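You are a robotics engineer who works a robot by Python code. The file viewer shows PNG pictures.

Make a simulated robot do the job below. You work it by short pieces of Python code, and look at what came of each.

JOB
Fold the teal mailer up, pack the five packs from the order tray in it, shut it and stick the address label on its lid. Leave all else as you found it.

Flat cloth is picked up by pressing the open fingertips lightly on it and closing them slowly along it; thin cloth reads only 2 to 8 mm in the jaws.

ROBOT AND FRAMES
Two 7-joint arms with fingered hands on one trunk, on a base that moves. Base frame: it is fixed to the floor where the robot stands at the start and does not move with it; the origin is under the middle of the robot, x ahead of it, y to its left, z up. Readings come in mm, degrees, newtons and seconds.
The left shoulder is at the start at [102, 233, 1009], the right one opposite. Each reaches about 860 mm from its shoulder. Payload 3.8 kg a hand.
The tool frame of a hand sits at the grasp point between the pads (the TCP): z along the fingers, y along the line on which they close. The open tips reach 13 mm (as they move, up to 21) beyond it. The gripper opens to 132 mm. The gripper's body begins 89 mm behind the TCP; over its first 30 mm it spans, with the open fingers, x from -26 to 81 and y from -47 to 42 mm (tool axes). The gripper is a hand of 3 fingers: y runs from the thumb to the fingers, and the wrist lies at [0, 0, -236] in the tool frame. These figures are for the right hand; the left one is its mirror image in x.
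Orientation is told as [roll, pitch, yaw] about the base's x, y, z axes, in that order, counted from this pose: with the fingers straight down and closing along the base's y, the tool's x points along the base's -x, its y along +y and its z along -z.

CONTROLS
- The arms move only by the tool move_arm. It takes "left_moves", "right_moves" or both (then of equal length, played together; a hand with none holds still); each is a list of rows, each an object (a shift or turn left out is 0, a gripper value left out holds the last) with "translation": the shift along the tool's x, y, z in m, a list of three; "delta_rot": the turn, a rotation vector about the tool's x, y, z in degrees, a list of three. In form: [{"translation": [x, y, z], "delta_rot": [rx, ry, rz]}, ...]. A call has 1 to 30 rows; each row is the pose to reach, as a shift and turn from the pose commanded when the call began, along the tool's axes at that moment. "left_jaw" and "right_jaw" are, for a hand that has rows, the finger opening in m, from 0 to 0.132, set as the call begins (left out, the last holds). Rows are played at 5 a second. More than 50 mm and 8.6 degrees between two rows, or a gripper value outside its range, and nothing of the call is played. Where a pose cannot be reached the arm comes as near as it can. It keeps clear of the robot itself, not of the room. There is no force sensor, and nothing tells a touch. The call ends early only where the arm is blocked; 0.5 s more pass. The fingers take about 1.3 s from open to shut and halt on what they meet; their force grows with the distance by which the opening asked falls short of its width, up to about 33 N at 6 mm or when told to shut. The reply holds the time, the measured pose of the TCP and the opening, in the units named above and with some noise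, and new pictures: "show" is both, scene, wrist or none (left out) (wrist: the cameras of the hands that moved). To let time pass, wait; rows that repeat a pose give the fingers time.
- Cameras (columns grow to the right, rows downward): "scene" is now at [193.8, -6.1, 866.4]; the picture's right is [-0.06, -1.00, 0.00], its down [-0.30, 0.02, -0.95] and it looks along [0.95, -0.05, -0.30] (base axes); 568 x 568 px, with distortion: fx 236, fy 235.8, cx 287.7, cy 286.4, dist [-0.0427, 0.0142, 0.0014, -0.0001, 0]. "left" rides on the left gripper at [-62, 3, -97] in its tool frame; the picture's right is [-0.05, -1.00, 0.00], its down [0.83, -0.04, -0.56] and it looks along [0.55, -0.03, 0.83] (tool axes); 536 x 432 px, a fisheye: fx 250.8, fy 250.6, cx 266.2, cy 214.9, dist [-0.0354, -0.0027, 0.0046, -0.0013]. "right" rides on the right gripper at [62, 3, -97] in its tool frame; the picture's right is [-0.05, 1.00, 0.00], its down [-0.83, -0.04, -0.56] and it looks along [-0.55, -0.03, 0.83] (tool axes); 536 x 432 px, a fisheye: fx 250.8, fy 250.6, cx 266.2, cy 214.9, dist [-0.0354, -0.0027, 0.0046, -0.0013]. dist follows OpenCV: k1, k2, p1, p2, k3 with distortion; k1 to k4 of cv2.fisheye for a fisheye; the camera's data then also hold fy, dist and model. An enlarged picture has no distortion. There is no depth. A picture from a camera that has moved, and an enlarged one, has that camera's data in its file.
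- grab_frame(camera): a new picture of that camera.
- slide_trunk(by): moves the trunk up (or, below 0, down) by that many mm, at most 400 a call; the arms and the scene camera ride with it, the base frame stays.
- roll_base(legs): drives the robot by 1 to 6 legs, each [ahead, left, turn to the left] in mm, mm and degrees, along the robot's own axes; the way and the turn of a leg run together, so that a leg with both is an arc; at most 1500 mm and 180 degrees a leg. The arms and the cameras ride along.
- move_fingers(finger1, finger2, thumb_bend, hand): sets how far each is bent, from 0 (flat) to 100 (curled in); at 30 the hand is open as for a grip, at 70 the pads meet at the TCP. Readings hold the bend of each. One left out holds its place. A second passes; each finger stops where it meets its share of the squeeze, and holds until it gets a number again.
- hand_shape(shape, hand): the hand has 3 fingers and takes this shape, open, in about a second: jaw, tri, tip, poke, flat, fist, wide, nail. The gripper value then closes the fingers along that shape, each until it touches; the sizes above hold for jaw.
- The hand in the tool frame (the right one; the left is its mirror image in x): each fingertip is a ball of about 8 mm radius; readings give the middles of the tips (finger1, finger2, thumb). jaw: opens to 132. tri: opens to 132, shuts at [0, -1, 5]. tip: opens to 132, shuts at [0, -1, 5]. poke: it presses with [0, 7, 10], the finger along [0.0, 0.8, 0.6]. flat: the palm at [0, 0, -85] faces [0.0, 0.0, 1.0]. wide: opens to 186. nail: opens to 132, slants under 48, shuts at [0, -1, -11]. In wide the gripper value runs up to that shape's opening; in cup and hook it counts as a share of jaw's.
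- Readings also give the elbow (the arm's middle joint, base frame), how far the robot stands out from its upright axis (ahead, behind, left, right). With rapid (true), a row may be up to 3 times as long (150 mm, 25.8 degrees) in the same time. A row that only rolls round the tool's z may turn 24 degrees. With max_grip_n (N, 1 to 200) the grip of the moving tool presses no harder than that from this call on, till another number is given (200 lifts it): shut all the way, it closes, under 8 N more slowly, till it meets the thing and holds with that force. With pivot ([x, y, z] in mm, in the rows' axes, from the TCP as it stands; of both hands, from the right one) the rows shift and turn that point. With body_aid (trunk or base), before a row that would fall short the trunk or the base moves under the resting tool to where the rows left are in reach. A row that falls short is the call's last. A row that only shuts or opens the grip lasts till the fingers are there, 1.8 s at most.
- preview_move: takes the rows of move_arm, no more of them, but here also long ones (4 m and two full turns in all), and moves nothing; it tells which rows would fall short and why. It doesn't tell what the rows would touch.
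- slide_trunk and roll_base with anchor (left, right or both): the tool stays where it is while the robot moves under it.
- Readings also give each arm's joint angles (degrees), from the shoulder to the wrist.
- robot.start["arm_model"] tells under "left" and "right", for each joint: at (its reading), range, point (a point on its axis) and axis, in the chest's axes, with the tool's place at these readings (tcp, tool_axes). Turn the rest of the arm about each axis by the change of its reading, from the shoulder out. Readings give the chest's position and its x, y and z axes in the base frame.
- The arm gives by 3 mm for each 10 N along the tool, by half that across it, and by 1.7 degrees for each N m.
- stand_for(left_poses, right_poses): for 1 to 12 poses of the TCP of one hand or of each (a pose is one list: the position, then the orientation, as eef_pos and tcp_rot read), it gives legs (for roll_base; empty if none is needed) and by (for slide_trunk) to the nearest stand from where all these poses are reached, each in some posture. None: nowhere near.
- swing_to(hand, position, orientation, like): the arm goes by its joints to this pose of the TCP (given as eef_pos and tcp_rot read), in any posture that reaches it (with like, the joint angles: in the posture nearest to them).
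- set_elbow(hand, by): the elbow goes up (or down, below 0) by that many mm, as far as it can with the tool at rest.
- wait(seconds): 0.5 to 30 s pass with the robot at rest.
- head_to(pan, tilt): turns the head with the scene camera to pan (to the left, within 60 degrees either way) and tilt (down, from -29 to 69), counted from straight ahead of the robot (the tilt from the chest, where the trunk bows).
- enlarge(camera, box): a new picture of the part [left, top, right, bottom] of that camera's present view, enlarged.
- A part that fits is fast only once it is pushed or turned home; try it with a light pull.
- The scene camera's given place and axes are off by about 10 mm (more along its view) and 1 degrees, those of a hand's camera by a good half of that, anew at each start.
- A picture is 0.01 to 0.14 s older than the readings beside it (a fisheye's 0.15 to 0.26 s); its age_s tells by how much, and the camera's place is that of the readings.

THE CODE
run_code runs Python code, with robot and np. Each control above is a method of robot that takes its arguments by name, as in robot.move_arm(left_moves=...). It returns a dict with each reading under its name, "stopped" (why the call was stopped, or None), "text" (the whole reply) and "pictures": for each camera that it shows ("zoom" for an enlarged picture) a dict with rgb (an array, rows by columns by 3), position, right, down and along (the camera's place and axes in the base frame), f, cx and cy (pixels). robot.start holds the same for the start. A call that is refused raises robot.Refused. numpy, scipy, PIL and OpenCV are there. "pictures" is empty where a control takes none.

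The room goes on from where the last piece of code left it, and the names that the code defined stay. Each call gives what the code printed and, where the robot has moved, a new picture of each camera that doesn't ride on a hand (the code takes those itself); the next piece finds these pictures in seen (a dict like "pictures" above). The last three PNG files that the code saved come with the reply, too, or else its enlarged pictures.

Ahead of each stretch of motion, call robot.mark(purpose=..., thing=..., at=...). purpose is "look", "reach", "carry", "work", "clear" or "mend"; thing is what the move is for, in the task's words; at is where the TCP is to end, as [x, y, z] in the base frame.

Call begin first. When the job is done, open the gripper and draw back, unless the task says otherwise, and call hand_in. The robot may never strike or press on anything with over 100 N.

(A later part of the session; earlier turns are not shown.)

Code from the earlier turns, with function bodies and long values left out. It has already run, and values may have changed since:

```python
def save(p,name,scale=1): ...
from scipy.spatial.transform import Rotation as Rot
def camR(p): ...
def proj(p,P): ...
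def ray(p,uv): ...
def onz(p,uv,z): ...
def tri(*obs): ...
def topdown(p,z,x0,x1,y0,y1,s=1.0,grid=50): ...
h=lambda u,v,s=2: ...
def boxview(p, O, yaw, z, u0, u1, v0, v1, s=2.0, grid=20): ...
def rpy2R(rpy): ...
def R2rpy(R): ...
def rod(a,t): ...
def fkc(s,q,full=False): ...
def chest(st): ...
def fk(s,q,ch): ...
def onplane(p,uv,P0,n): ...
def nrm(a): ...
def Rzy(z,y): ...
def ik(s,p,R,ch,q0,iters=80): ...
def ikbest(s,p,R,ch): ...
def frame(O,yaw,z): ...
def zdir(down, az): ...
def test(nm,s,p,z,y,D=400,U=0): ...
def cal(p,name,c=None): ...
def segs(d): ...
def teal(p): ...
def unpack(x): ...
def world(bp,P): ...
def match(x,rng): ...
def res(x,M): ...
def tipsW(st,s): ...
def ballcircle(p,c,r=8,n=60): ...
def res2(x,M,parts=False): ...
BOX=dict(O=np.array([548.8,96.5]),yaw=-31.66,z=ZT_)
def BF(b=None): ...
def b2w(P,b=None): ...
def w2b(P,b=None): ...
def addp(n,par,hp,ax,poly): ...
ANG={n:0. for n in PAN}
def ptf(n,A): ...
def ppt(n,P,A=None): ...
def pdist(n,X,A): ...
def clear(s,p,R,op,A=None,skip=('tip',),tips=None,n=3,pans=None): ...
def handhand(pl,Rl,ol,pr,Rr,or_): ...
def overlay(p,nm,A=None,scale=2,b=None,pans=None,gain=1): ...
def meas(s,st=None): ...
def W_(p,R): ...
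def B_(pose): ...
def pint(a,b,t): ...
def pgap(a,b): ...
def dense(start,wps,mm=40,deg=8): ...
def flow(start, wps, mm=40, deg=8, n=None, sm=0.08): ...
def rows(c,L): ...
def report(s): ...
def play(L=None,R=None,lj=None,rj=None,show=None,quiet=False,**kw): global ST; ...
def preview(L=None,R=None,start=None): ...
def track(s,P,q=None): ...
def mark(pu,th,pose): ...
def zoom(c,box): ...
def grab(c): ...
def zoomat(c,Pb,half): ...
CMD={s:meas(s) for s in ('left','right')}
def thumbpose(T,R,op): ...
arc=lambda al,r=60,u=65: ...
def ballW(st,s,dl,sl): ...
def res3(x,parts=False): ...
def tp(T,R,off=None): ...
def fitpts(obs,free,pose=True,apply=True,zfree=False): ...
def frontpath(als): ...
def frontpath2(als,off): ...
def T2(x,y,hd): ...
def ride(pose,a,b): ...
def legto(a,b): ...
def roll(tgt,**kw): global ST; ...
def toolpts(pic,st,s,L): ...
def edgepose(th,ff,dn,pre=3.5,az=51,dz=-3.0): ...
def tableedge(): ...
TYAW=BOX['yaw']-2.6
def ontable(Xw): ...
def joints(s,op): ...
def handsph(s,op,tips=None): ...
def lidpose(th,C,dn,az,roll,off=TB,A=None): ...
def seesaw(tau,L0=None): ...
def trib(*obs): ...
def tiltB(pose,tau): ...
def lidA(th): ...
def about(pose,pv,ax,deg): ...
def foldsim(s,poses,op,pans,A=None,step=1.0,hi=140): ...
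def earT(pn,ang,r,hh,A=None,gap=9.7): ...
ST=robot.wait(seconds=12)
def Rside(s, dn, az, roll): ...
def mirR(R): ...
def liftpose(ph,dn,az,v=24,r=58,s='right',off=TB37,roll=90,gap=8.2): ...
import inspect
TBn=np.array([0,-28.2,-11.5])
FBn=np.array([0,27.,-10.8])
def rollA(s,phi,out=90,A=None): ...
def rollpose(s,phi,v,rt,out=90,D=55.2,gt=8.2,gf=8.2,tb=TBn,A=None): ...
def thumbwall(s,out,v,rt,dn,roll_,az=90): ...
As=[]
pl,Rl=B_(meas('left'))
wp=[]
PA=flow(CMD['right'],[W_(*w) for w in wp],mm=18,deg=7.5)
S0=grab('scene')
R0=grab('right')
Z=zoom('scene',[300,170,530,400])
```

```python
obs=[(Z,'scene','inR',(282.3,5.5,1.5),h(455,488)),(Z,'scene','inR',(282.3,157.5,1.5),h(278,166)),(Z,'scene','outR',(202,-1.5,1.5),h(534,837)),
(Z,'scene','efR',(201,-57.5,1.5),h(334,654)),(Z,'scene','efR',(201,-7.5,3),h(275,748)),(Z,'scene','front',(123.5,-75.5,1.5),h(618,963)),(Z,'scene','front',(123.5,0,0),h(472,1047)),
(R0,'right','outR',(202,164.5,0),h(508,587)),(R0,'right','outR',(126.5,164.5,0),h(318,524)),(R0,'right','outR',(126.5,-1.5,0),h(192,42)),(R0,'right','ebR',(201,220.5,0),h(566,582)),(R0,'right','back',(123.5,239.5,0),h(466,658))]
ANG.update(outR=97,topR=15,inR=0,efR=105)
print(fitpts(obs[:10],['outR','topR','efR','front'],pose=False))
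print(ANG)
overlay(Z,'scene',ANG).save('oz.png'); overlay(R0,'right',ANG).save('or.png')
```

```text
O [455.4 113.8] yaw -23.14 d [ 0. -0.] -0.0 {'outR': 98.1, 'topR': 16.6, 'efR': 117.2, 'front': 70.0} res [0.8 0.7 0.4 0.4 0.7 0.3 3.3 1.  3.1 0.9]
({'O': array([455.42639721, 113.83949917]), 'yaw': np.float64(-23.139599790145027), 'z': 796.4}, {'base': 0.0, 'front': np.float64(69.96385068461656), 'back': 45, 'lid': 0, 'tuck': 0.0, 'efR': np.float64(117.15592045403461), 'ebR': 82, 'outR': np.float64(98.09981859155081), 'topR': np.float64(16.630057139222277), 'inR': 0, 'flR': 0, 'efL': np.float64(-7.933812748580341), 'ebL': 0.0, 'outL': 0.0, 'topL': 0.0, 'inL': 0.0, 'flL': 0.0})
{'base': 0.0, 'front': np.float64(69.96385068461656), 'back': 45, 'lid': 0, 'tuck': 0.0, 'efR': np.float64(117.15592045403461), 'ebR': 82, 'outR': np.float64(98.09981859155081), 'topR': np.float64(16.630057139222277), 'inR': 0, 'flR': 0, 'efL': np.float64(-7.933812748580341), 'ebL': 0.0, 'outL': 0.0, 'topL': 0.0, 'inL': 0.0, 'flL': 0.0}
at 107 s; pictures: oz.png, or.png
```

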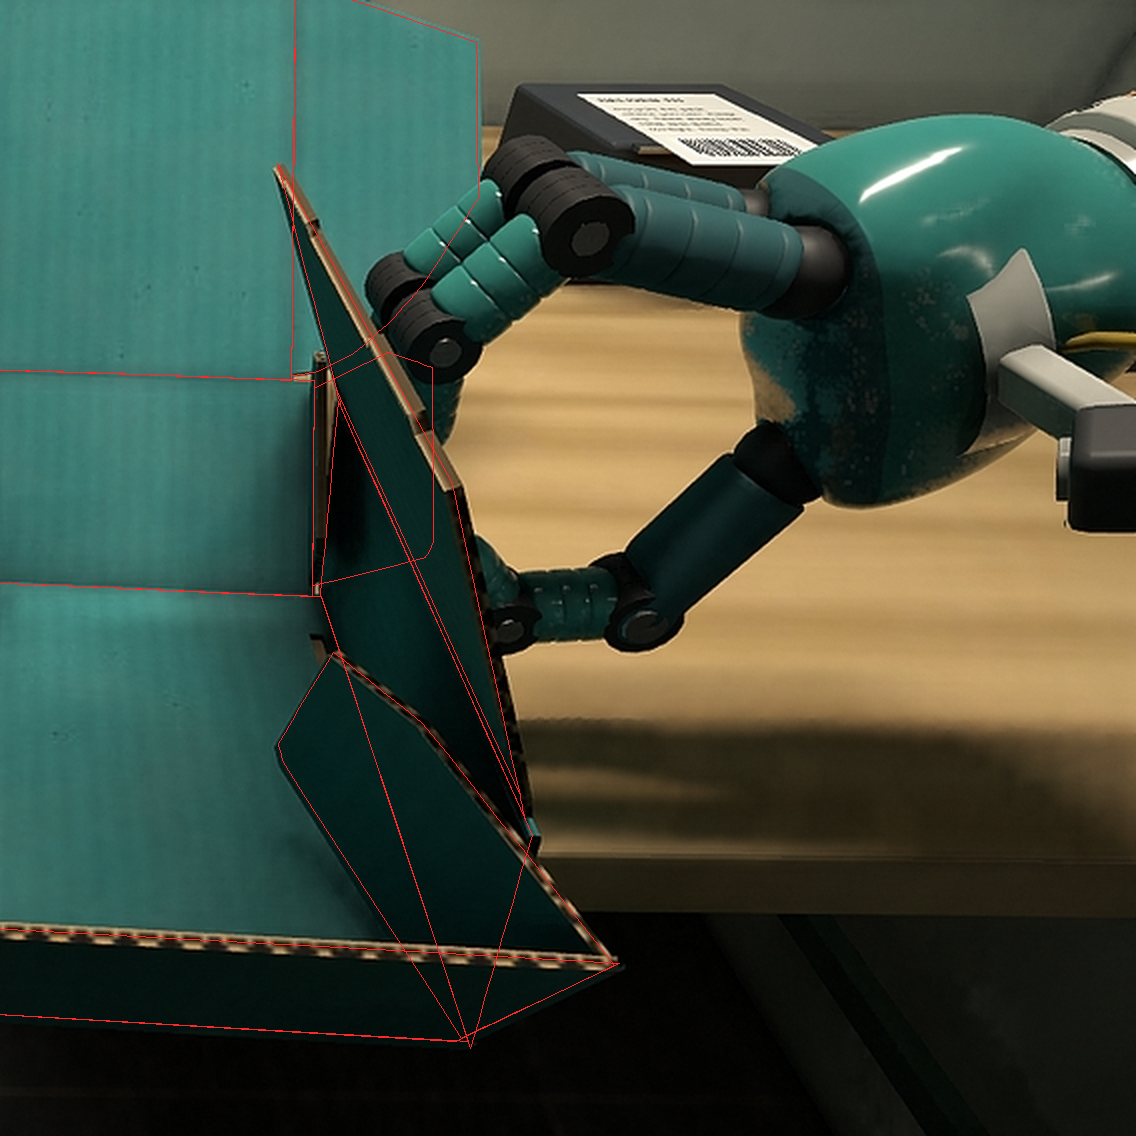

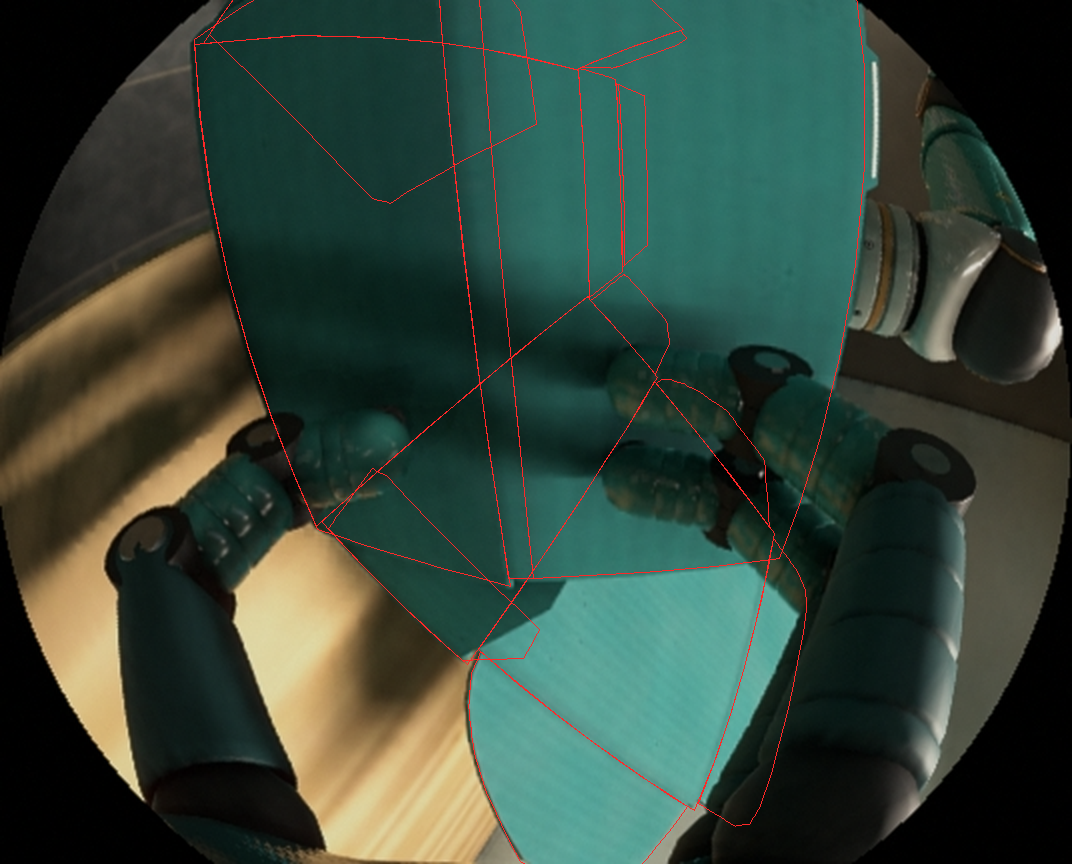

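```python
ANG.update(outR=98,topR=9,inR=8,efR=117,ebR=106,front=70)
for op in (3,30,50,70,90,127): print(op, np.round(np.array(joints('left',op)),0).tolist())
def Rpin(al,rho):
    # left hand: z=+u and down by al, y=-v, then all rolled about the u axis by rho (following a wall that leans back)
    R=Rzy(np.array([np.cos(np.radians(al)),0,-np.sin(np.radians(al))]),np.array([0,-1.,0]))
    return Rot.from_rotvec([-np.radians(rho),0,0]).as_matrix()@R
print(Rpin(30,30).round(2))
A=dict(ANG); A['back']=89
for al in (25,28,31,34):
  for u in (-125,-118,-112):
    for r in (45,52):
        p=np.array([u,163.9,1.5+r])
        print(al,u,r,clear('left',p,Rpin(al,1),3,A,skip=('tip','thd','f1d','f2d','thm','f1m','f2m'),n=3))
```

```text
3 [[37.0, -40.0], [21.0, -13.0], [10.0, 6.0]]
30 [[43.0, -42.0], [33.0, -14.0], [23.0, 6.0]]
50 [[48.0, -44.0], [42.0, -15.0], [33.0, 6.0]]
70 [[52.0, -46.0], [50.0, -16.0], [43.0, 6.0]]
90 [[56.0, -49.0], [58.0, -17.0], [53.0, 6.0]]
127 [[55.0, -51.0], [67.0, -19.0], [72.0, 6.0]]
[[ 0.5   0.    0.87]
 [ 0.43 -0.87 -0.25]
 [ 0.75  0.5  -0.43]]
25 -125 45 [(11.8, 'inL', 'cam'), (14.8, 'table', 'cam'), (16.2, 'ebL', 'palm')]
25 -125 52 [(18.8, 'inL', 'cam'), (19.0, 'ebL', 'f1p'), (21.8, 'table', 'cam')]
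25 -118 45 [(11.7, 'ebL', 'palm'), (11.8, 'inL', 'cam'), (14.8, 'table', 'cam')]
25 -118 52 [(14.0, 'ebL', 'cam'), (18.8, 'inL', 'cam'), (21.8, 'table', 'cam')]
25 -112 45 [(8.0, 'ebL', 'cam'), (11.8, 'inL', 'cam'), (14.8, 'table', 'cam')]
25 -112 52 [(8.1, 'ebL', 'cam'), (18.8, 'inL', 'cam'), (21.8, 'table', 'cam')]
28 -125 45 [(18.0, 'ebL', 'f1p'), (18.3, 'inL', 'cam'), (21.2, 'table', 'cam')]
28 -125 52 [(19.9, 'ebL', 'f1p'), (25.3, 'inL', 'cam'), (26.8, 'flL', 'f2p')]
28 -118 45 [(13.6, 'ebL', 'cam'), (18.3, 'inL', 'cam'), (21.2, 'table', 'cam')]
28 -118 52 [(14.3, 'ebL', 'cam'), (23.1, 'flL', 'palm'), (25.3, 'inL', 'cam')]
28 -112 45 [(7.6, 'ebL', 'cam'), (18.2, 'inL', 'cam'), (21.2, 'table', 'cam')]
28 -112 52 [(8.4, 'ebL', 'cam'), (17.9, 'flL', 'palm'), (25.2, 'inL', 'cam')]
31 -125 45 [(18.6, 'ebL', 'f1p'), (24.7, 'inL', 'cam'), (27.6, 'flL', 'palm')]
31 -125 52 [(20.2, 'ebL', 'f1p'), (24.0, 'flL', 'palm'), (31.7, 'inL', 'cam')]
31 -118 45 [(13.3, 'ebL', 'cam'), (21.6, 'flL', 'palm'), (24.7, 'inL', 'cam')]
31 -118 52 [(15.3, 'ebL', 'cam'), (18.0, 'flL', 'palm'), (31.7, 'inL', 'cam')]
31 -112 45 [(7.4, 'ebL', 'cam'), (16.4, 'flL', 'palm'), (24.7, 'inL', 'cam')]
31 -112 52 [(9.9, 'ebL', 'cam'), (12.8, 'flL', 'palm'), (31.7, 'inL', 'cam')]
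34 -125 45 [(19.4, 'ebL', 'f1p'), (22.3, 'flL', 'palm'), (31.2, 'inL', 'cam')]
34 -125 52 [(18.8, 'flL', 'palm'), (20.7, 'ebL', 'f1p'), (38.2, 'inL', 'cam')]
34 -118 45 [(13.9, 'ebL', 'cam'), (16.3, 'flL', 'palm'), (31.2, 'inL', 'cam')]
34 -118 52 [(12.7, 'flL', 'palm'), (17.2, 'ebL', 'cam'), (35.3, 'back', 'f2p')]
34 -112 45 [(8.4, 'ebL', 'cam'), (11.2, 'flL', 'palm'), (29.9, 'back', 'f2p')]
34 -112 52 [(7.6, 'flL', 'palm'), (12.4, 'ebL', 'cam'), (31.7, 'back', 'f2p')]
at 107 s; pictures: none, as the robot has not moved
```

```python
def entry(op,al,rho,u,r,ang=45,gap=10):
    A=dict(ANG); A['back']=ang
    T=ppt('back',np.array([u,163+r,-gap]),A); R=Rpin(al,rho)
    tb=np.array([0,-(op/2+8.5),5.])
    return T-R@tb,R,A
res=[]
for op in (50,70):
  for al in (15,20,25,30,35):
    for rho in (10,20,30,40):
      for u in (-128,-118):
        for r in (42,50,58):
            p,R,A=entry(op,al,rho,u,r)
            c=min(clear('left',p-R[:,2]*t,R,op,A,skip=('thtip',) if t==0 else (),n=1)[0] for t in (0,20,40,60,80))
            res.append((c[0],op,al,rho,u,r,c[1:],p.round(0).tolist()))
res.sort(key=lambda x:-x[0])
for x in res[:15]: print(x)
```

```text
(0.7, 50, 25, 40, -128, 58, ('ebL', 'thtip'), [-133.0, 188.0, 58.0])
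(0.6, 50, 30, 40, -128, 58, ('ebL', 'thtip'), [-132.0, 188.0, 58.0])
(0.6, 50, 30, 40, -118, 58, ('ebL', 'thtip'), [-122.0, 188.0, 58.0])
(0.6, 70, 25, 40, -128, 58, ('ebL', 'thtip'), [-133.0, 180.0, 64.0])
(0.5, 50, 15, 40, -128, 58, ('ebL', 'thtip'), [-133.0, 187.0, 57.0])
(0.5, 50, 15, 40, -118, 58, ('ebL', 'thtip'), [-123.0, 187.0, 57.0])
(0.5, 70, 30, 40, -128, 58, ('ebL', 'thtip'), [-132.0, 180.0, 64.0])
(0.5, 70, 30, 40, -118, 58, ('ebL', 'thtip'), [-122.0, 180.0, 64.0])
(0.4, 50, 25, 40, -118, 58, ('ebL', 'thtip'), [-123.0, 188.0, 58.0])
(0.4, 50, 35, 40, -128, 58, ('ebL', 'thtip'), [-132.0, 188.0, 58.0])
(0.4, 50, 35, 40, -118, 58, ('ebL', 'thtip'), [-122.0, 188.0, 58.0])
(0.4, 70, 15, 40, -128, 58, ('ebL', 'thtip'), [-133.0, 180.0, 63.0])
(0.4, 70, 35, 40, -128, 58, ('ebL', 'thtip'), [-132.0, 181.0, 65.0])
(0.4, 70, 35, 40, -118, 58, ('ebL', 'thtip'), [-122.0, 181.0, 65.0])
(0.3, 70, 25, 40, -118, 58, ('ebL', 'thtip'), [-123.0, 180.0, 64.0])
at 107 s; pictures: none, as the robot has not moved
```

```python
res=[]
for op in (44,56,70):
  for al in (20,25,30):
    for rho in (30,38,45):
      for u in (-125,):
        for r in (48,55,62):
          for gap in (14,18):
            p,R,A=entry(op,al,rho,u,r,gap=gap)
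            c=min(clear('left',p-R[:,2]*t,R,op,A,skip=(),n=1)[0] for t in (0,20,40,60,80))
            res.append((c[0],op,al,rho,u,r,gap,c[1:],p.round(0).tolist()))
res.sort(key=lambda x:-x[0])
for x in res[:15]: print(x)
```

```text
(9.4, 44, 20, 45, -125, 48, 18, ('back', 'thtip'), [-130.0, 190.0, 44.0])
(9.4, 44, 20, 45, -125, 55, 18, ('back', 'thtip'), [-130.0, 195.0, 49.0])
(9.4, 44, 20, 45, -125, 62, 18, ('back', 'thtip'), [-130.0, 200.0, 54.0])
(9.4, 44, 25, 45, -125, 48, 18, ('back', 'thtip'), [-130.0, 191.0, 45.0])
(9.4, 44, 25, 45, -125, 55, 18, ('back', 'thtip'), [-130.0, 196.0, 50.0])
(9.4, 44, 25, 45, -125, 62, 18, ('back', 'thtip'), [-130.0, 201.0, 55.0])
(9.4, 44, 30, 45, -125, 48, 18, ('back', 'thtip'), [-129.0, 191.0, 45.0])
(9.4, 44, 30, 45, -125, 55, 18, ('back', 'thtip'), [-129.0, 196.0, 50.0])
(9.4, 44, 30, 45, -125, 62, 18, ('back', 'thtip'), [-129.0, 201.0, 55.0])
(9.3, 56, 20, 45, -125, 48, 18, ('back', 'thtip'), [-130.0, 186.0, 49.0])
(9.3, 56, 20, 45, -125, 55, 18, ('back', 'thtip'), [-130.0, 191.0, 54.0])
(9.3, 56, 20, 45, -125, 62, 18, ('back', 'thtip'), [-130.0, 196.0, 59.0])
(9.3, 56, 25, 45, -125, 48, 18, ('back', 'thtip'), [-130.0, 186.0, 49.0])
(9.3, 56, 25, 45, -125, 55, 18, ('back', 'thtip'), [-130.0, 191.0, 54.0])
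(9.3, 56, 25, 45, -125, 62, 18, ('back', 'thtip'), [-130.0, 196.0, 59.0])
at 107 s; pictures: none, as the robot has not moved
```

```python
AMl=robot.start['arm_model']['left']; print(AMl)
cp=np.array(ST['chest position']); ca=np.array(ST['chest axes']).T
```

```text
{'at': [127.93, 54.41, -55.78, 98.32, -73.33, 112.33, -11.93], 'range': [[-66.0, 170.0], [-23.0, 147.0], [-147.0, 147.0], [2.0, 144.0], [-164.0, 164.0], [-115.0, 115.0], [-172.0, 172.0]], 'point': [[20.0, 173.9, 0.0], [36.1, 233.2, 31.5], [96.8, 275.1, 94.0], [240.1, 347.7, 255.3], [254.6, 270.5, 316.8], [246.0, 87.4, 402.6], [275.5, 87.4, 356.2]], 'axis': [[0.0, -0.9553, -0.2955], [-0.6147, -0.2331, 0.7536], [-0.6282, -0.4332, -0.6464], [0.7765, -0.2968, -0.5558], [0.0426, 0.9048, -0.4237], [0.825, 0.2074, 0.5258], [-0.5375, 0.0003, 0.8433]], 'slides': [False, False, False, False, False, False, False], 'tcp': [373.0, 87.4, 203.3], 'tool_axes': [[-0.8433, -0.0008, -0.5375], [-0.0005, 1.0, -0.0006], [0.5375, -0.0003, -0.8433]]}
at 107 s; pictures: none, as the robot has not moved
```

```python
def shoulder(s):
    cp=np.array(ST['chest position']); ca=np.array(ST['chest axes']).T
    return w2b(cp+ca@np.array([20,(1 if s=='left' else -1)*240,18.]))
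print(shoulder('left').round(0))
def Rpin2(al,rho,psi):
    R=Rpin(al,rho)
    return R@Rot.from_rotvec([np.radians(psi),0,0]).as_matrix()
print(Rpin2(28,45,15)[:,2].round(2),Rpin2(28,45,0)[:,2].round(2))
ch=chest(ST); q0=np.array(ST['left_joint angles'])
for al in (15,20,25):
  for psi in (0,12,20):
    R=Rpin2(al,43,psi); A=dict(ANG)
    p=ppt('back',np.array([-120,163+52,1.5]),A)
    out=[]
    for t in (0,45,90):
        pp=p-R[:,2]*t
        out.append((round(np.linalg.norm(pp-236*R[:,2]-shoulder('left'))),clear('left',pp,R,44,A,skip=(),n=1)[0]))
    print(al,psi,out)
```

```text
[-213. -344.  396.]
[ 0.85 -0.14 -0.5 ] [ 0.88 -0.33 -0.33]
15 0 [(678, (-2.3, 'table', 'cam')), (691, (6.2, 'table', 'cam')), (706, (14.7, 'table', 'cam'))]
15 12 [(630, (8.2, 'ebL', 'thp')), (635, (11.3, 'ebL', 'thtip')), (643, (12.2, 'ebL', 'thtip'))]
15 20 [(598, (1.8, 'ebL', 'thp')), (597, (4.8, 'ebL', 'thtip')), (599, (9.8, 'ebL', 'thtip'))]
20 0 [(682, (5.3, 'table', 'cam')), (695, (16.5, 'table', 'cam')), (712, (22.9, 'ebL', 'f1tip'))]
20 12 [(634, (9.2, 'table', 'thtip')), (640, (11.1, 'ebL', 'thtip')), (648, (17.1, 'ebL', 'thtip'))]
20 20 [(602, (5.5, 'ebL', 'thp')), (602, (4.7, 'ebL', 'thtip')), (604, (15.4, 'ebL', 'thtip'))]
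25 0 [(686, (7.3, 'table', 'thd')), (700, (19.8, 'ebL', 'thtip')), (717, (25.5, 'ebL', 'f1tip'))]
25 12 [(639, (9.2, 'table', 'thtip')), (645, (11.0, 'ebL', 'thtip')), (654, (21.7, 'ebL', 'thtip'))]
25 20 [(607, (8.4, 'ebL', 'thp')), (607, (4.6, 'ebL', 'thtip')), (610, (20.5, 'ebL', 'thtip'))]
at 107 s; pictures: none, as the robot has not moved
```

```python
def shifted(P,d,left=0):
    hd=np.radians(ST['robot x, y, heading'][2]); f=np.array([np.cos(hd),np.sin(hd),0]); l=np.array([-np.sin(hd),np.cos(hd),0])
    return [(p-d*f-left*l,R) for p,R in P]
rollwp=[W_(*rollpose('right',phi,105,rt)[0]) for phi,rt in [(40,62),(60,62),(75,62),(90,60),(105,57),(120,52),(135,45),(140,42)]]
for d in (0,70,100):
    P=dense(CMD['right'],shifted(rollwp,d))
    print('R',d,track('right',P))
def pinpose(ang,al=26,psi=0,u=-120,r=50):
    A=dict(ANG); A['back']=ang
    return ppt('back',np.array([u,163+r,1.5]),A),Rpin2(al,90-ang,psi)
for d in (70,90,110):
  for ang,al,psi in [(45,24,0),(47,24,4)]:
    p,R=pinpose(ang,al,psi)
    P=dense(CMD['left'],shifted([W_(p-85*R[:,2],R)],d)); r1=track('left',P)
    P2=P+dense(P[-1],shifted([W_(p,R)],d)); r2=track('left',P2)
    P3=P2+dense(P2[-1],shifted([W_(*pinpose(a,al,psi)) for a in (60,75,90)],d)); r3=track('left',P3)
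    print('L',d,ang,al,psi,r1,r2,r3)
```

```text
R 0 (array([  67.,   42.,  -61.,   99., -110.,   89.,  159.]), np.float64(0.0), np.float64(12.6))
R 70 (array([  55.,   40.,  -52.,  114., -117.,   99.,  166.]), np.float64(0.0), np.float64(5.6))
R 100 (array([  51.,   39.,  -50.,  120., -120.,  103.,  169.]), np.float64(0.0), np.float64(2.9))
L 70 45 24 0 (array([ 70.,  30., -73.,   6., -25., 111.,  12.]), np.float64(14.4), np.float64(3.5)) (array([ 65.,  38., -75.,  37., -22.,  89.,  18.]), np.float64(14.4), np.float64(3.5)) (array([ 52.,  60., -66.,  85., -31.,  52., -11.]), np.float64(14.4), np.float64(3.5))
L 70 47 24 4 (array([ 65.,  44., -70.,  34., -26.,  95.,  17.]), np.float64(0.0), np.float64(19.9)) (array([ 63.,  44., -72.,  51., -25.,  79.,  20.]), np.float64(0.0), np.float64(19.9)) (array([ 48.,  61., -61.,  89., -34.,  47.,  -9.]), np.float64(0.0), np.float64(19.9))
L 90 45 24 0 (array([ 66.,  38., -74.,  23., -23., 103.,  15.]), np.float64(0.0), np.float64(11.5)) (array([ 63.,  43., -76.,  49., -21.,  83.,  19.]), np.float64(0.0), np.float64(11.5)) (array([ 50.,  63., -65.,  90., -31.,  49., -11.]), np.float64(0.0), np.float64(11.5))
L 90 47 24 4 (array([ 62.,  50., -68.,  46., -27.,  89.,  20.]), np.float64(0.0), np.float64(25.6)) (array([ 60.,  48., -71.,  59., -27.,  75.,  22.]), np.float64(0.0), np.float64(25.6)) (array([ 45.,  63., -60.,  93., -36.,  45.,  -8.]), np.float64(0.0), np.float64(25.6))
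L 110 45 24 0 (array([ 63.,  46., -72.,  41., -23.,  95.,  18.]), np.float64(0.0), np.float64(19.7)) (array([ 60.,  47., -74.,  58., -23.,  79.,  20.]), np.float64(0.0), np.float64(19.7)) (array([ 47.,  64., -63.,  94., -33.,  47., -10.]), np.float64(0.0), np.float64(19.7))
L 110 47 24 4 (array([ 59.,  54., -67.,  56., -27.,  85.,  21.]), np.float64(0.0), np.float64(29.7)) (array([ 57.,  51., -69.,  66., -28.,  72.,  23.]), np.float64(0.0), np.float64(29.7)) (array([ 42.,  65., -58.,  98., -37.,  43.,  -7.]), np.float64(0.0), np.float64(29.7))
at 107 s; pictures: none, as the robot has not moved
```

```python
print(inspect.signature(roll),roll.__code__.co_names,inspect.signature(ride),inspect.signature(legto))
pl,Rl=B_(CMD['left'])
Lmid=(np.array([-215,112,135.]),Rpin2(42,25,6))
wp=[(pl+[0,0,35],Rl),(np.array([-85,95,115.]),pint((pl,Rl),Lmid,0.25)[1]),Lmid]
P=flow(CMD['left'],[W_(*w) for w in wp],mm=38,deg=8)
print(len(P),track('left',P))
for X in P[1:]: print(B_(X)[0].round(0),clear('left',*B_(X),127,ANG,skip=(),n=2))
for d in (25,50,75): print(d,clear('left',Lmid[0]+[0,d,0],Lmid[1],127,ANG,skip=(),n=2))
preview(L=P)
```

```text
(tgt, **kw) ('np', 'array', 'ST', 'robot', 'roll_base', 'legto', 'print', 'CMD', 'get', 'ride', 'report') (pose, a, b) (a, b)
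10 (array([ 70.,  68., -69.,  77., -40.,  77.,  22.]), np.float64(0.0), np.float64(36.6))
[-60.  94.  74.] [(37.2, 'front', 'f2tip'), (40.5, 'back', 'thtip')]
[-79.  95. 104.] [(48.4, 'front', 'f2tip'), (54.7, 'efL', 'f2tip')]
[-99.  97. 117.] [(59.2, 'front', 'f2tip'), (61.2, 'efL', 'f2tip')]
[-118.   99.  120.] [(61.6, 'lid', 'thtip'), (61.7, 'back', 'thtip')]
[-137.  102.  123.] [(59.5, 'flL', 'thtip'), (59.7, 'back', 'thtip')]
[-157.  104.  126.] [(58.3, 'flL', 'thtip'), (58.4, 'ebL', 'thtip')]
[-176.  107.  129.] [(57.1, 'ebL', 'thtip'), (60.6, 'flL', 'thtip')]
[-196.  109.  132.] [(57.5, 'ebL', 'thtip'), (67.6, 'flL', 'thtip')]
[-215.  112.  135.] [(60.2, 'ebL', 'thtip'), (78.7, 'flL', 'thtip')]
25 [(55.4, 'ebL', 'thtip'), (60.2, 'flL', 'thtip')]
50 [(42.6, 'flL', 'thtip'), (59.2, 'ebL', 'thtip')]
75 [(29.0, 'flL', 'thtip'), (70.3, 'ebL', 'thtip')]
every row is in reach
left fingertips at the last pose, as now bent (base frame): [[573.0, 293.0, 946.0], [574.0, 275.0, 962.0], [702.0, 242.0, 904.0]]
at 107 s; pictures: scene
```

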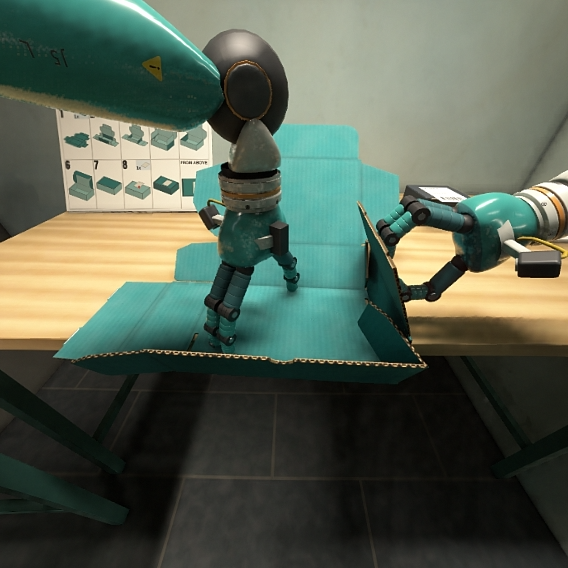

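```python
c=cal(S0,'scene')
for uv in [(133,422),(425,420)]:
    X=onz(c,h(*uv),796.4); print('card foot',np.round(X),w2b(X).round(0))
mark('reach','back wall of the mailer',P[-1])
play(L=P)
S0=grab('scene'); overlay(S0,'scene',ANG).save('o.png')
```

```text
card foot [[1161.  542.  796.]] [[-671.  481.    0.]]
card foot [[1020.  137.  796.]] [[-243.  510.    0.]]
  left tcp [-214.4  110.2  136.1] off [ 0.6 -1.8  1.1] rot off [0.2 0.2 0.2] grip 126.5 q [61, 65, -53, 78, -50, 81, 28] tips [[-212.9, 40.0, 150.1], [-196.6, 46.1, 166.3], [-218.4, 177.5, 107.9]]
at 110 s; pictures: scene, o.png
```

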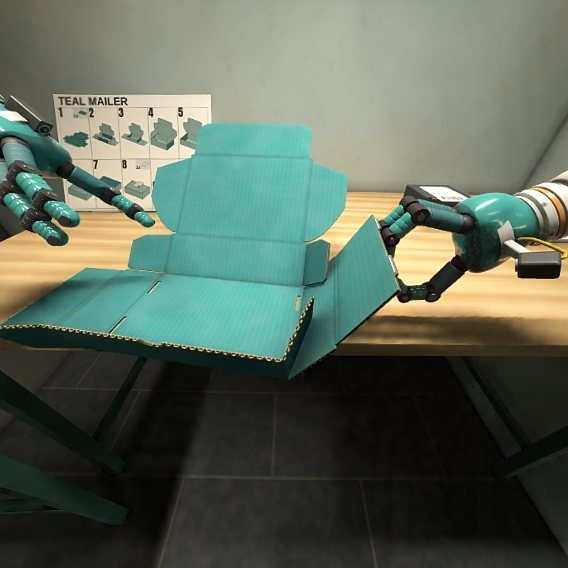

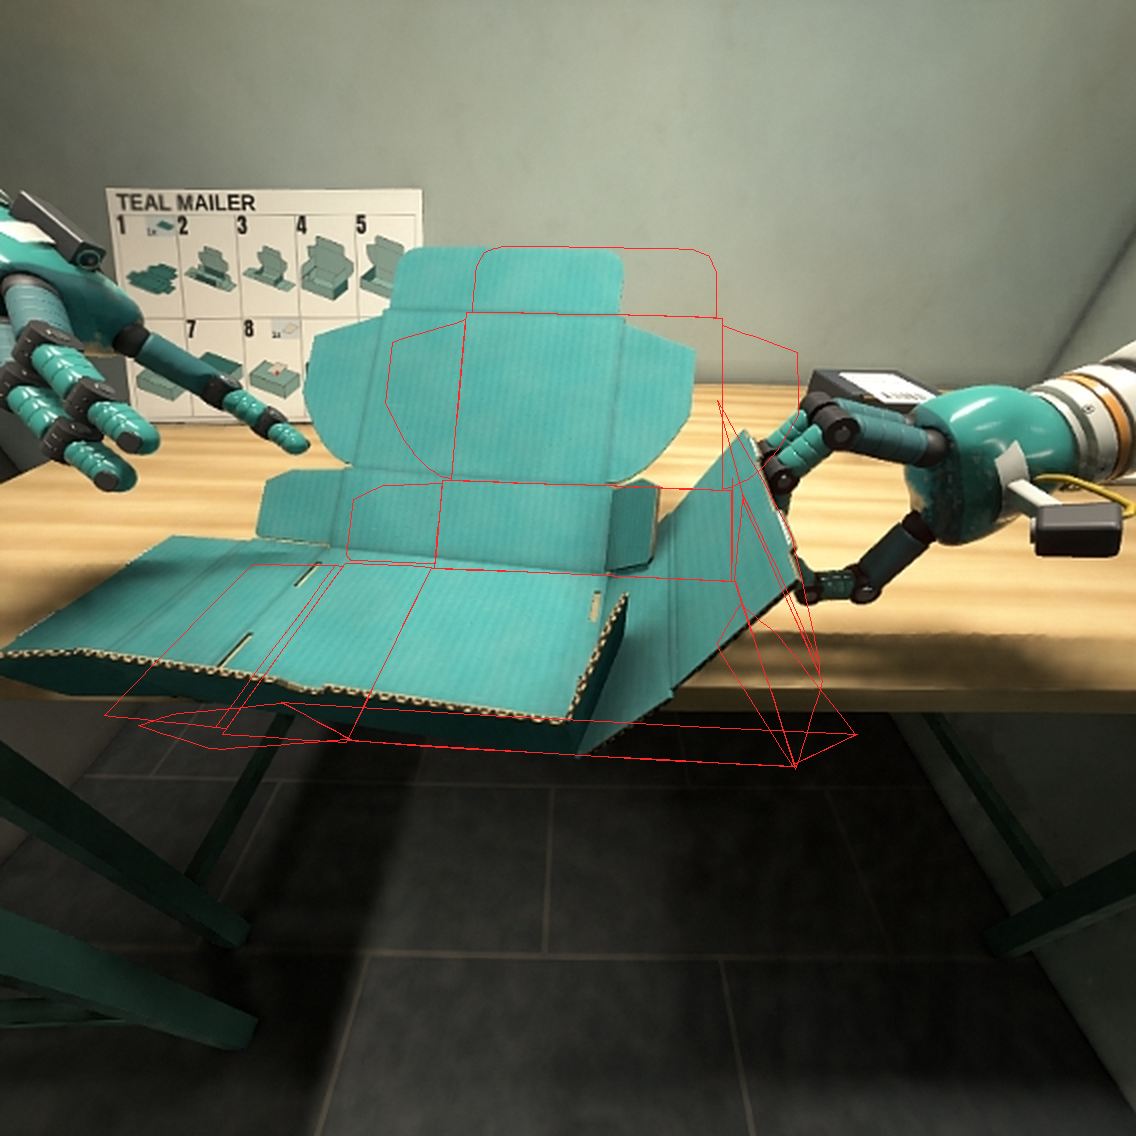

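```python
Z=zoom('scene',[100,200,410,400]); save(Z,'z.png',2); L0=grab('left'); R0=grab('right'); save(L0,'l0.png',2); save(R0,'r0.png',2)
```

```text
at 110 s; pictures: z.png, l0.png, r0.png
```

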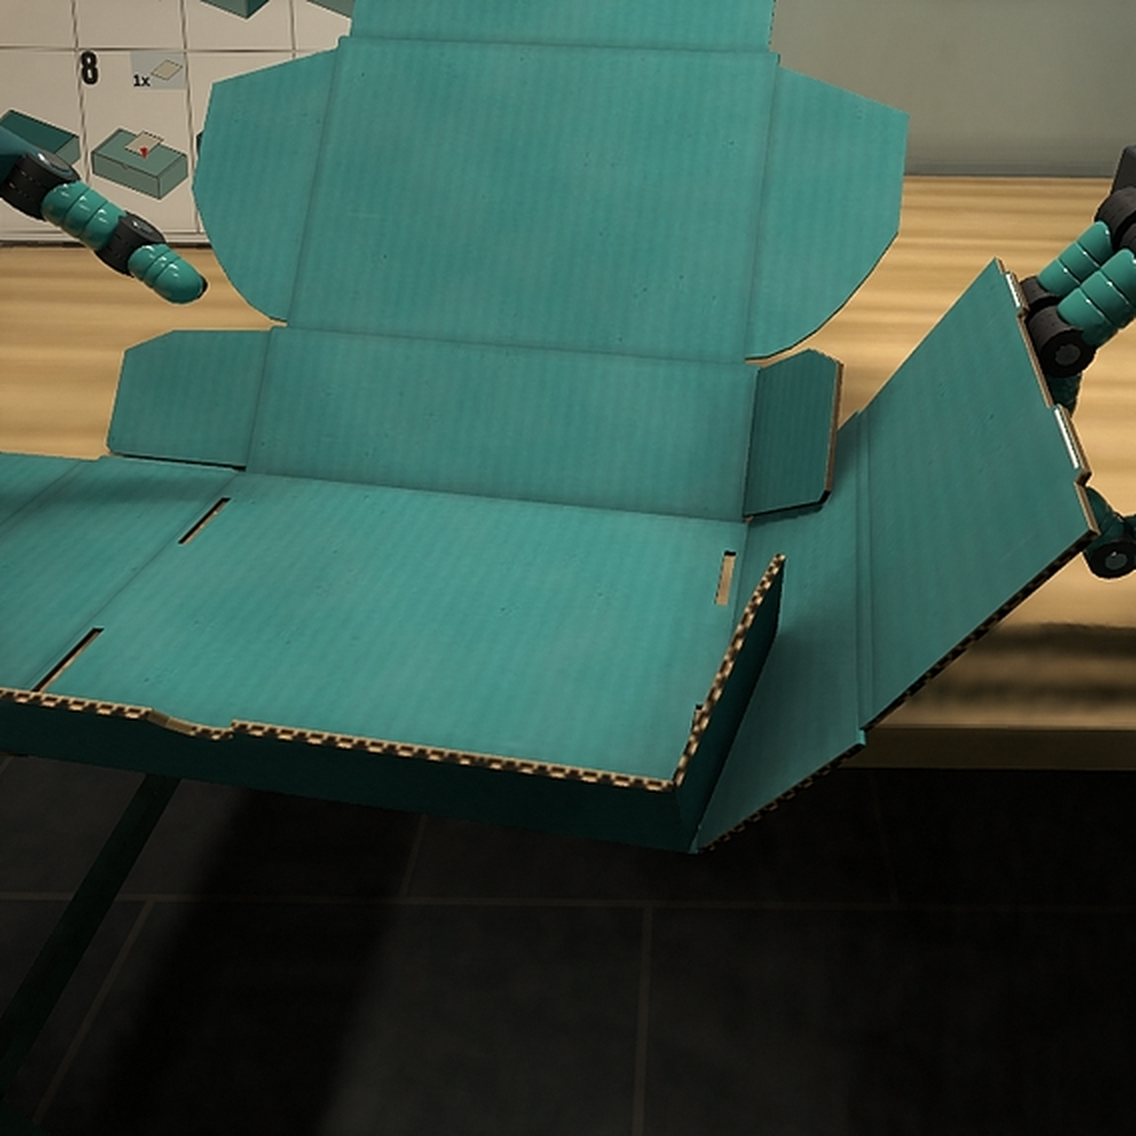

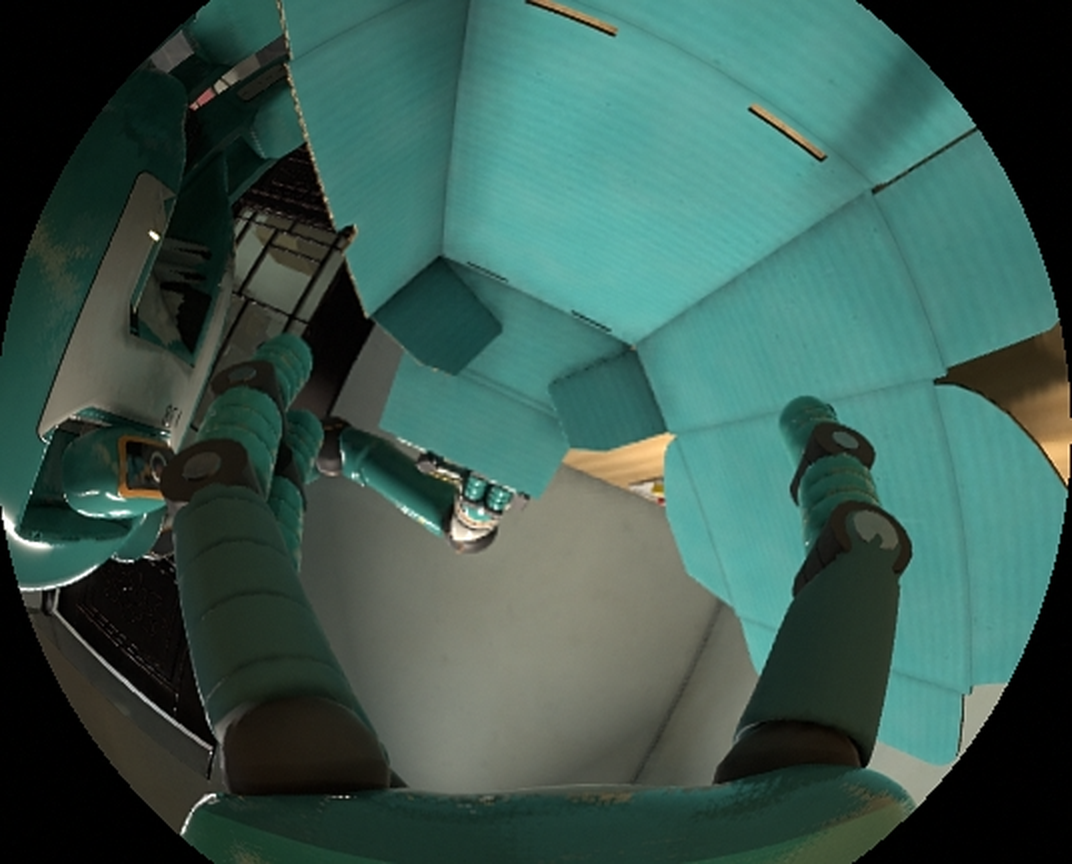

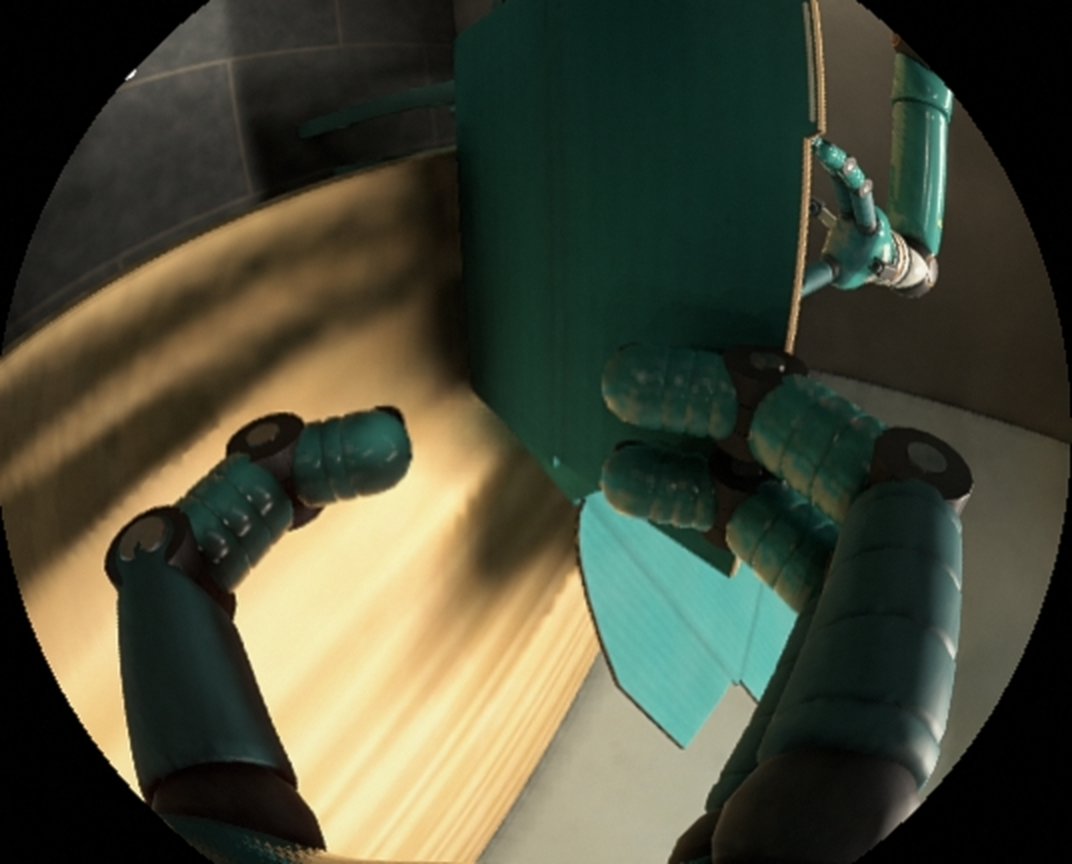

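```python
oldBOX=dict(O=BOX['O'].copy(),yaw=BOX['yaw'],z=BOX['z'])
BOX['O']=b2w(np.array([-105,10,0.]))[:2]; BOX['yaw']-=2
ANG.update(outR=50,topR=1,inR=1,efR=80,ebR=72)
obs=[(Z,'scene','base',(126.5,163,3),h(747,520)),(Z,'scene','base',(-126.5,163,3),h(245,470)),(Z,'scene','front',(123.5,0,0),h(693,853)),
(Z,'scene','front',(123.5,-75.5,1.5),h(677,785)),(Z,'scene','efR',(201,-57.5,1.5),h(781,555)),(Z,'scene','outR',(202,-1.5,1.5),h(862,738)),(Z,'scene','inR',(282.3,5.5,1.5),h(1094,532)),(Z,'scene','inR',(282.3,157.5,1.5),h(998,260)),
(Z,'scene','back',(123.5,239.5,3),h(757,366)),(Z,'scene','lid',(115.5,399,3),h(779,54)),(Z,'scene','lid',(-115.5,399,3),h(340,37)),(Z,'scene','flR',(181,368.5,3),h(908,114)),(Z,'scene','flL',(-181,368.5,3),h(214,84)),(Z,'scene','ebL',(-201,220.5,3),h(126,350)),(Z,'scene','ebR',(201,220.5,1.5),h(840,363)),
(L0,'left','base',(-126.5,163,3),h(872,193)),(L0,'left','base',(126.5,163,3),h(635,346)),(L0,'left','base',(126.5,0,3),h(443,256)),(L0,'left','back',(-123.5,239.5,3),h(943,378)),(L0,'left','front',(123.5,-75.5,1.5),h(368,316))]
_=fitpts(obs,['outR','topR','efR','front','back','lid','ebR'],pose=True)
overlay(Z,'scene',ANG).save('oz.png'); overlay(L0,'left',ANG).save('ol.png')
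report('left'); report('right'); print(shoulder('left').round(0),shoulder('right').round(0))
for u in (-282,-126,0,126,282): print(u, round(-ontable(b2w(np.array([u,0,0.]))),1))
```

```text
O [512.1 217.3] yaw -28.49 d [-12.5   1. ] -3.35 {'outR': 57.8, 'topR': 1.9, 'efR': 76.4, 'front': 68.9, 'back': 45.2, 'lid': -1.6, 'ebR': 65.0} res [2.6 2.3 0.4 1.  0.6 0.8 1.4 1.3 2.8 0.5 0.5 1.1 0.1 1.6 0.1 4.2 0.8 1.4
 2.3 1. ]
  left tcp [-105.7   89.3  136.1] off [ 0.8 -1.8  1.1] rot off [0.2 0.2 0.2] grip 126.5 q [61, 65, -53, 78, -50, 81, 28] tips [[-97.7, 19.5, 150.1], [-82.0, 27.1, 166.3], [-116.0, 155.9, 107.9]]
  right tcp [220.7 114.1  83.1] off [-0.3 -0.6  0.2] rot off [-0.3 -0.1 -0.1] grip 38.2 q [32, 46, -25, 96, -74, 65, 114] tips [[218.6, 101.9, 112.2], [216.4, 126.1, 111.7], [245.1, 116.2, 63.4]]
[ -63. -361.  395.] [ 413. -292.  395.]
-282 -8.3
-126 13.8
0 31.7
126 49.6
282 71.8
at 110 s; pictures: oz.png, ol.png
```

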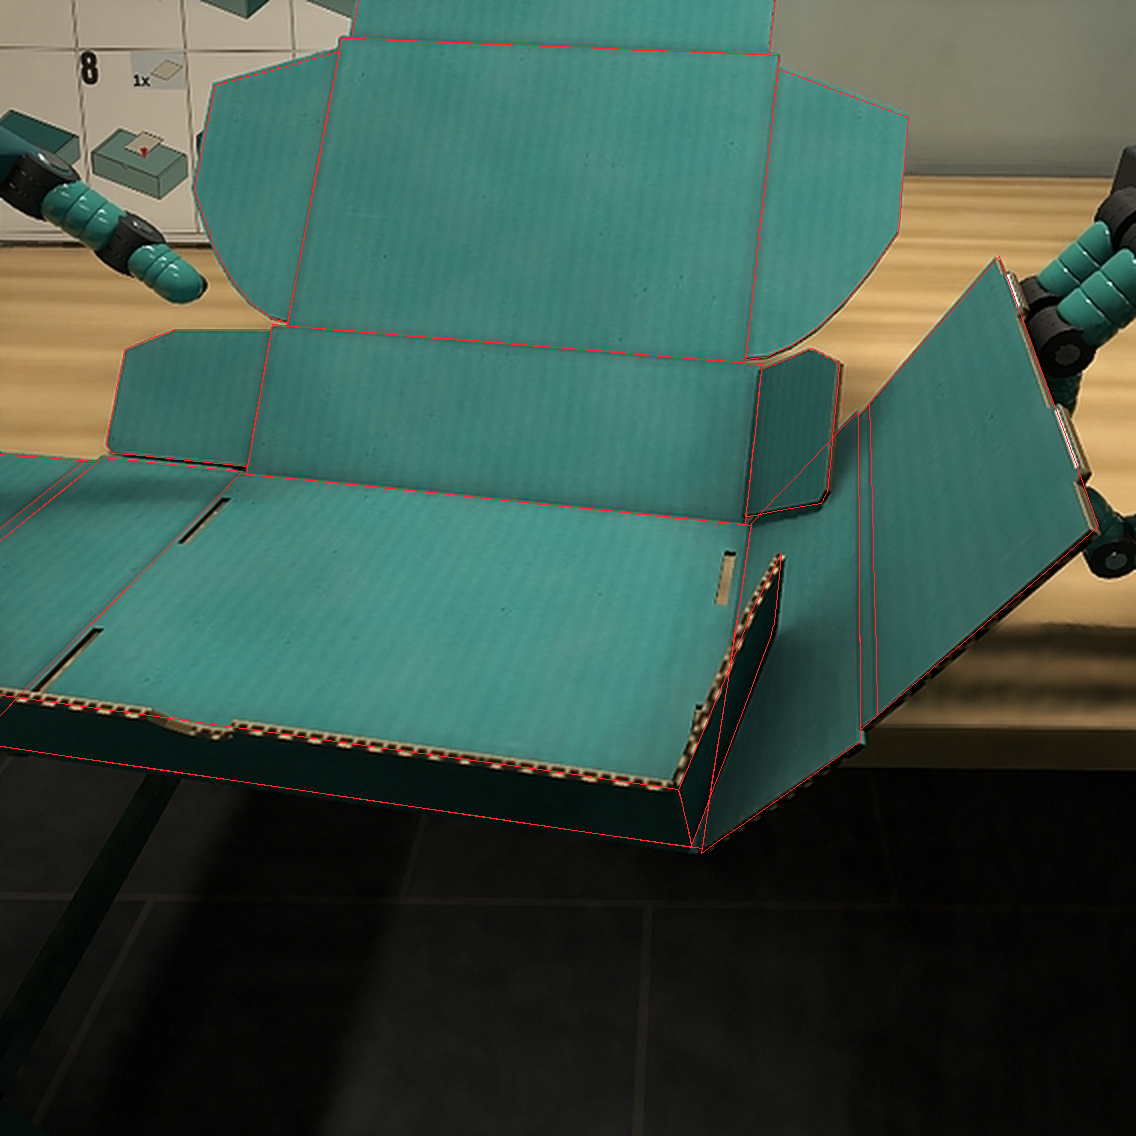

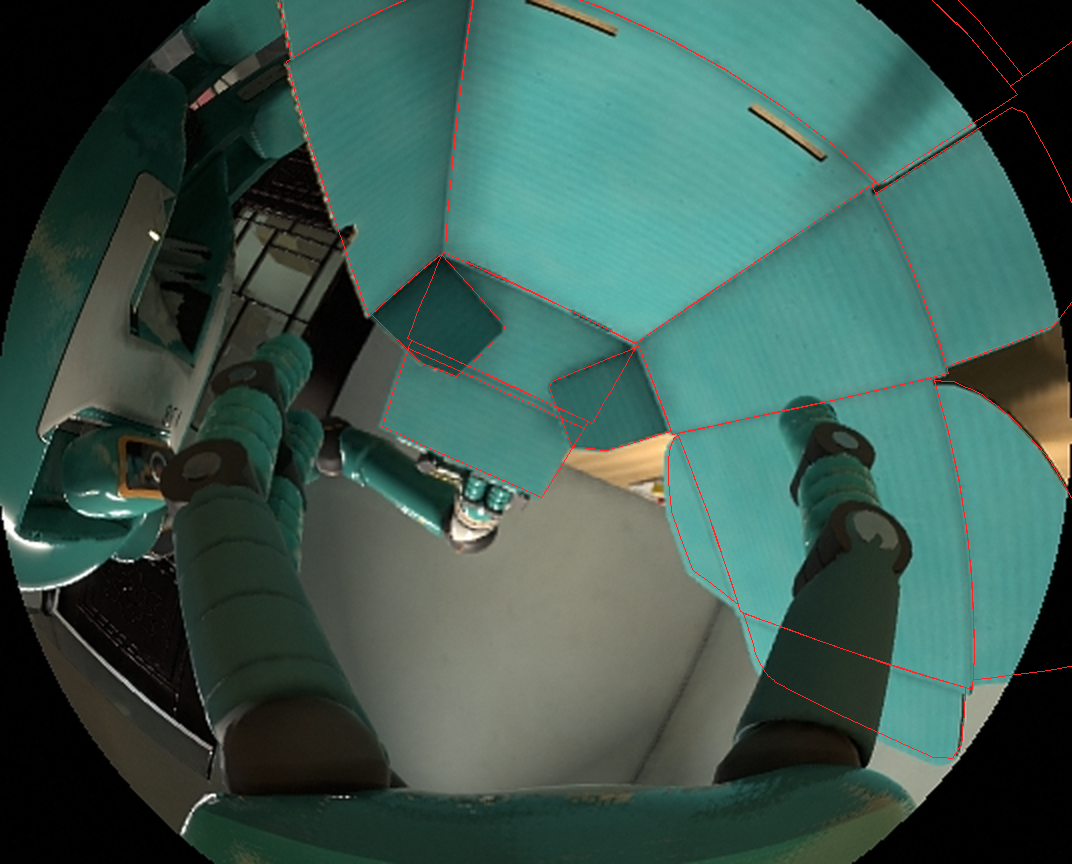

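```python
cur=np.array(ST['robot x, y, heading']); print(cur, ontable(np.array([cur[0],cur[1],796.])))
def standT(fw,lf,hd):
    a=np.radians(TYAW); return np.array([cur[0]+fw*np.cos(a)-lf*np.sin(a),cur[1]+fw*np.sin(a)+lf*np.cos(a),hd])
def emu(P,new): return [ride(X,new,cur) for X in P]
for fw,lf,hd in [(90,150,-27),(85,160,-29),(95,140,-27)]:
    new=standT(fw,lf,hd)
    cl=[clear('left',*B_(ride(CMD['left'],cur,cur+(new-cur)*t)),127,ANG,skip=(),n=1)[0] for t in (0.25,0.5,0.75,1)]
    Lr=ride(CMD['left'],cur,new)
    p,R=pinpose(46,24,3); Rp=Rpin2(27,42,10)
    wps=[W_(p-88*R[:,2],Rp),W_(p,R)]
    P1=dense(CMD['left'],emu(wps[:1],new)); P2=dense(CMD['left'],emu(wps,new))
    print(fw,lf,hd,B_(Lr)[0].round(0),cl); print('   ',track('left',P1),track('left',P2))
    print('   R',track('right',dense(CMD['right'],emu([CMD['right']],new))))
```

```text
[131.9 221.  -20.4] -389.5250858624398
90 150 -27 [-217.  189.  135.] [(50.3, 'flL', 'thtip'), (34.2, 'flL', 'thtip'), (24.5, 'flL', 'thtip'), (29.1, 'flL', 'thtip')]
    (array([ 59.,  52., -59.,  54., -38.,  83.,  26.]), np.float64(0.0), np.float64(31.9)) (array([ 58.,  43., -62.,  52., -33.,  81.,  25.]), np.float64(0.0), np.float64(31.9))
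   R (array([ 22.,  61., -20.,  97., -58.,  73.,  97.]), np.float64(0.0), np.float64(42.0))
85 160 -29 [-210.  190.  135.] [(49.6, 'flL', 'thtip'), (32.6, 'flL', 'thtip'), (19.8, 'flL', 'thtip'), (19.9, 'flL', 'thtip')]
    (array([ 57.,  54., -58.,  56., -38.,  81.,  26.]), np.float64(0.0), np.float64(33.6)) (array([ 57.,  45., -61.,  54., -33.,  79.,  26.]), np.float64(0.0), np.float64(33.6))
   R (array([ 26.,  59., -21.,  93., -58.,  76.,  96.]), np.float64(0.0), np.float64(38.8))
95 140 -27 [-208.  195.  135.] [(49.1, 'flL', 'thtip'), (31.2, 'flL', 'thtip'), (17.2, 'flL', 'thtip'), (18.6, 'flL', 'thtip')]
    (array([ 58.,  54., -58.,  55., -38.,  83.,  25.]), np.float64(0.0), np.float64(31.7)) (array([ 57.,  45., -62.,  54., -33.,  80.,  25.]), np.float64(0.0), np.float64(31.7))
   R (array([ 21.,  61., -20.,  99., -59.,  72.,  98.]), np.float64(0.0), np.float64(43.4))
at 110 s; pictures: none, as the robot has not moved
```

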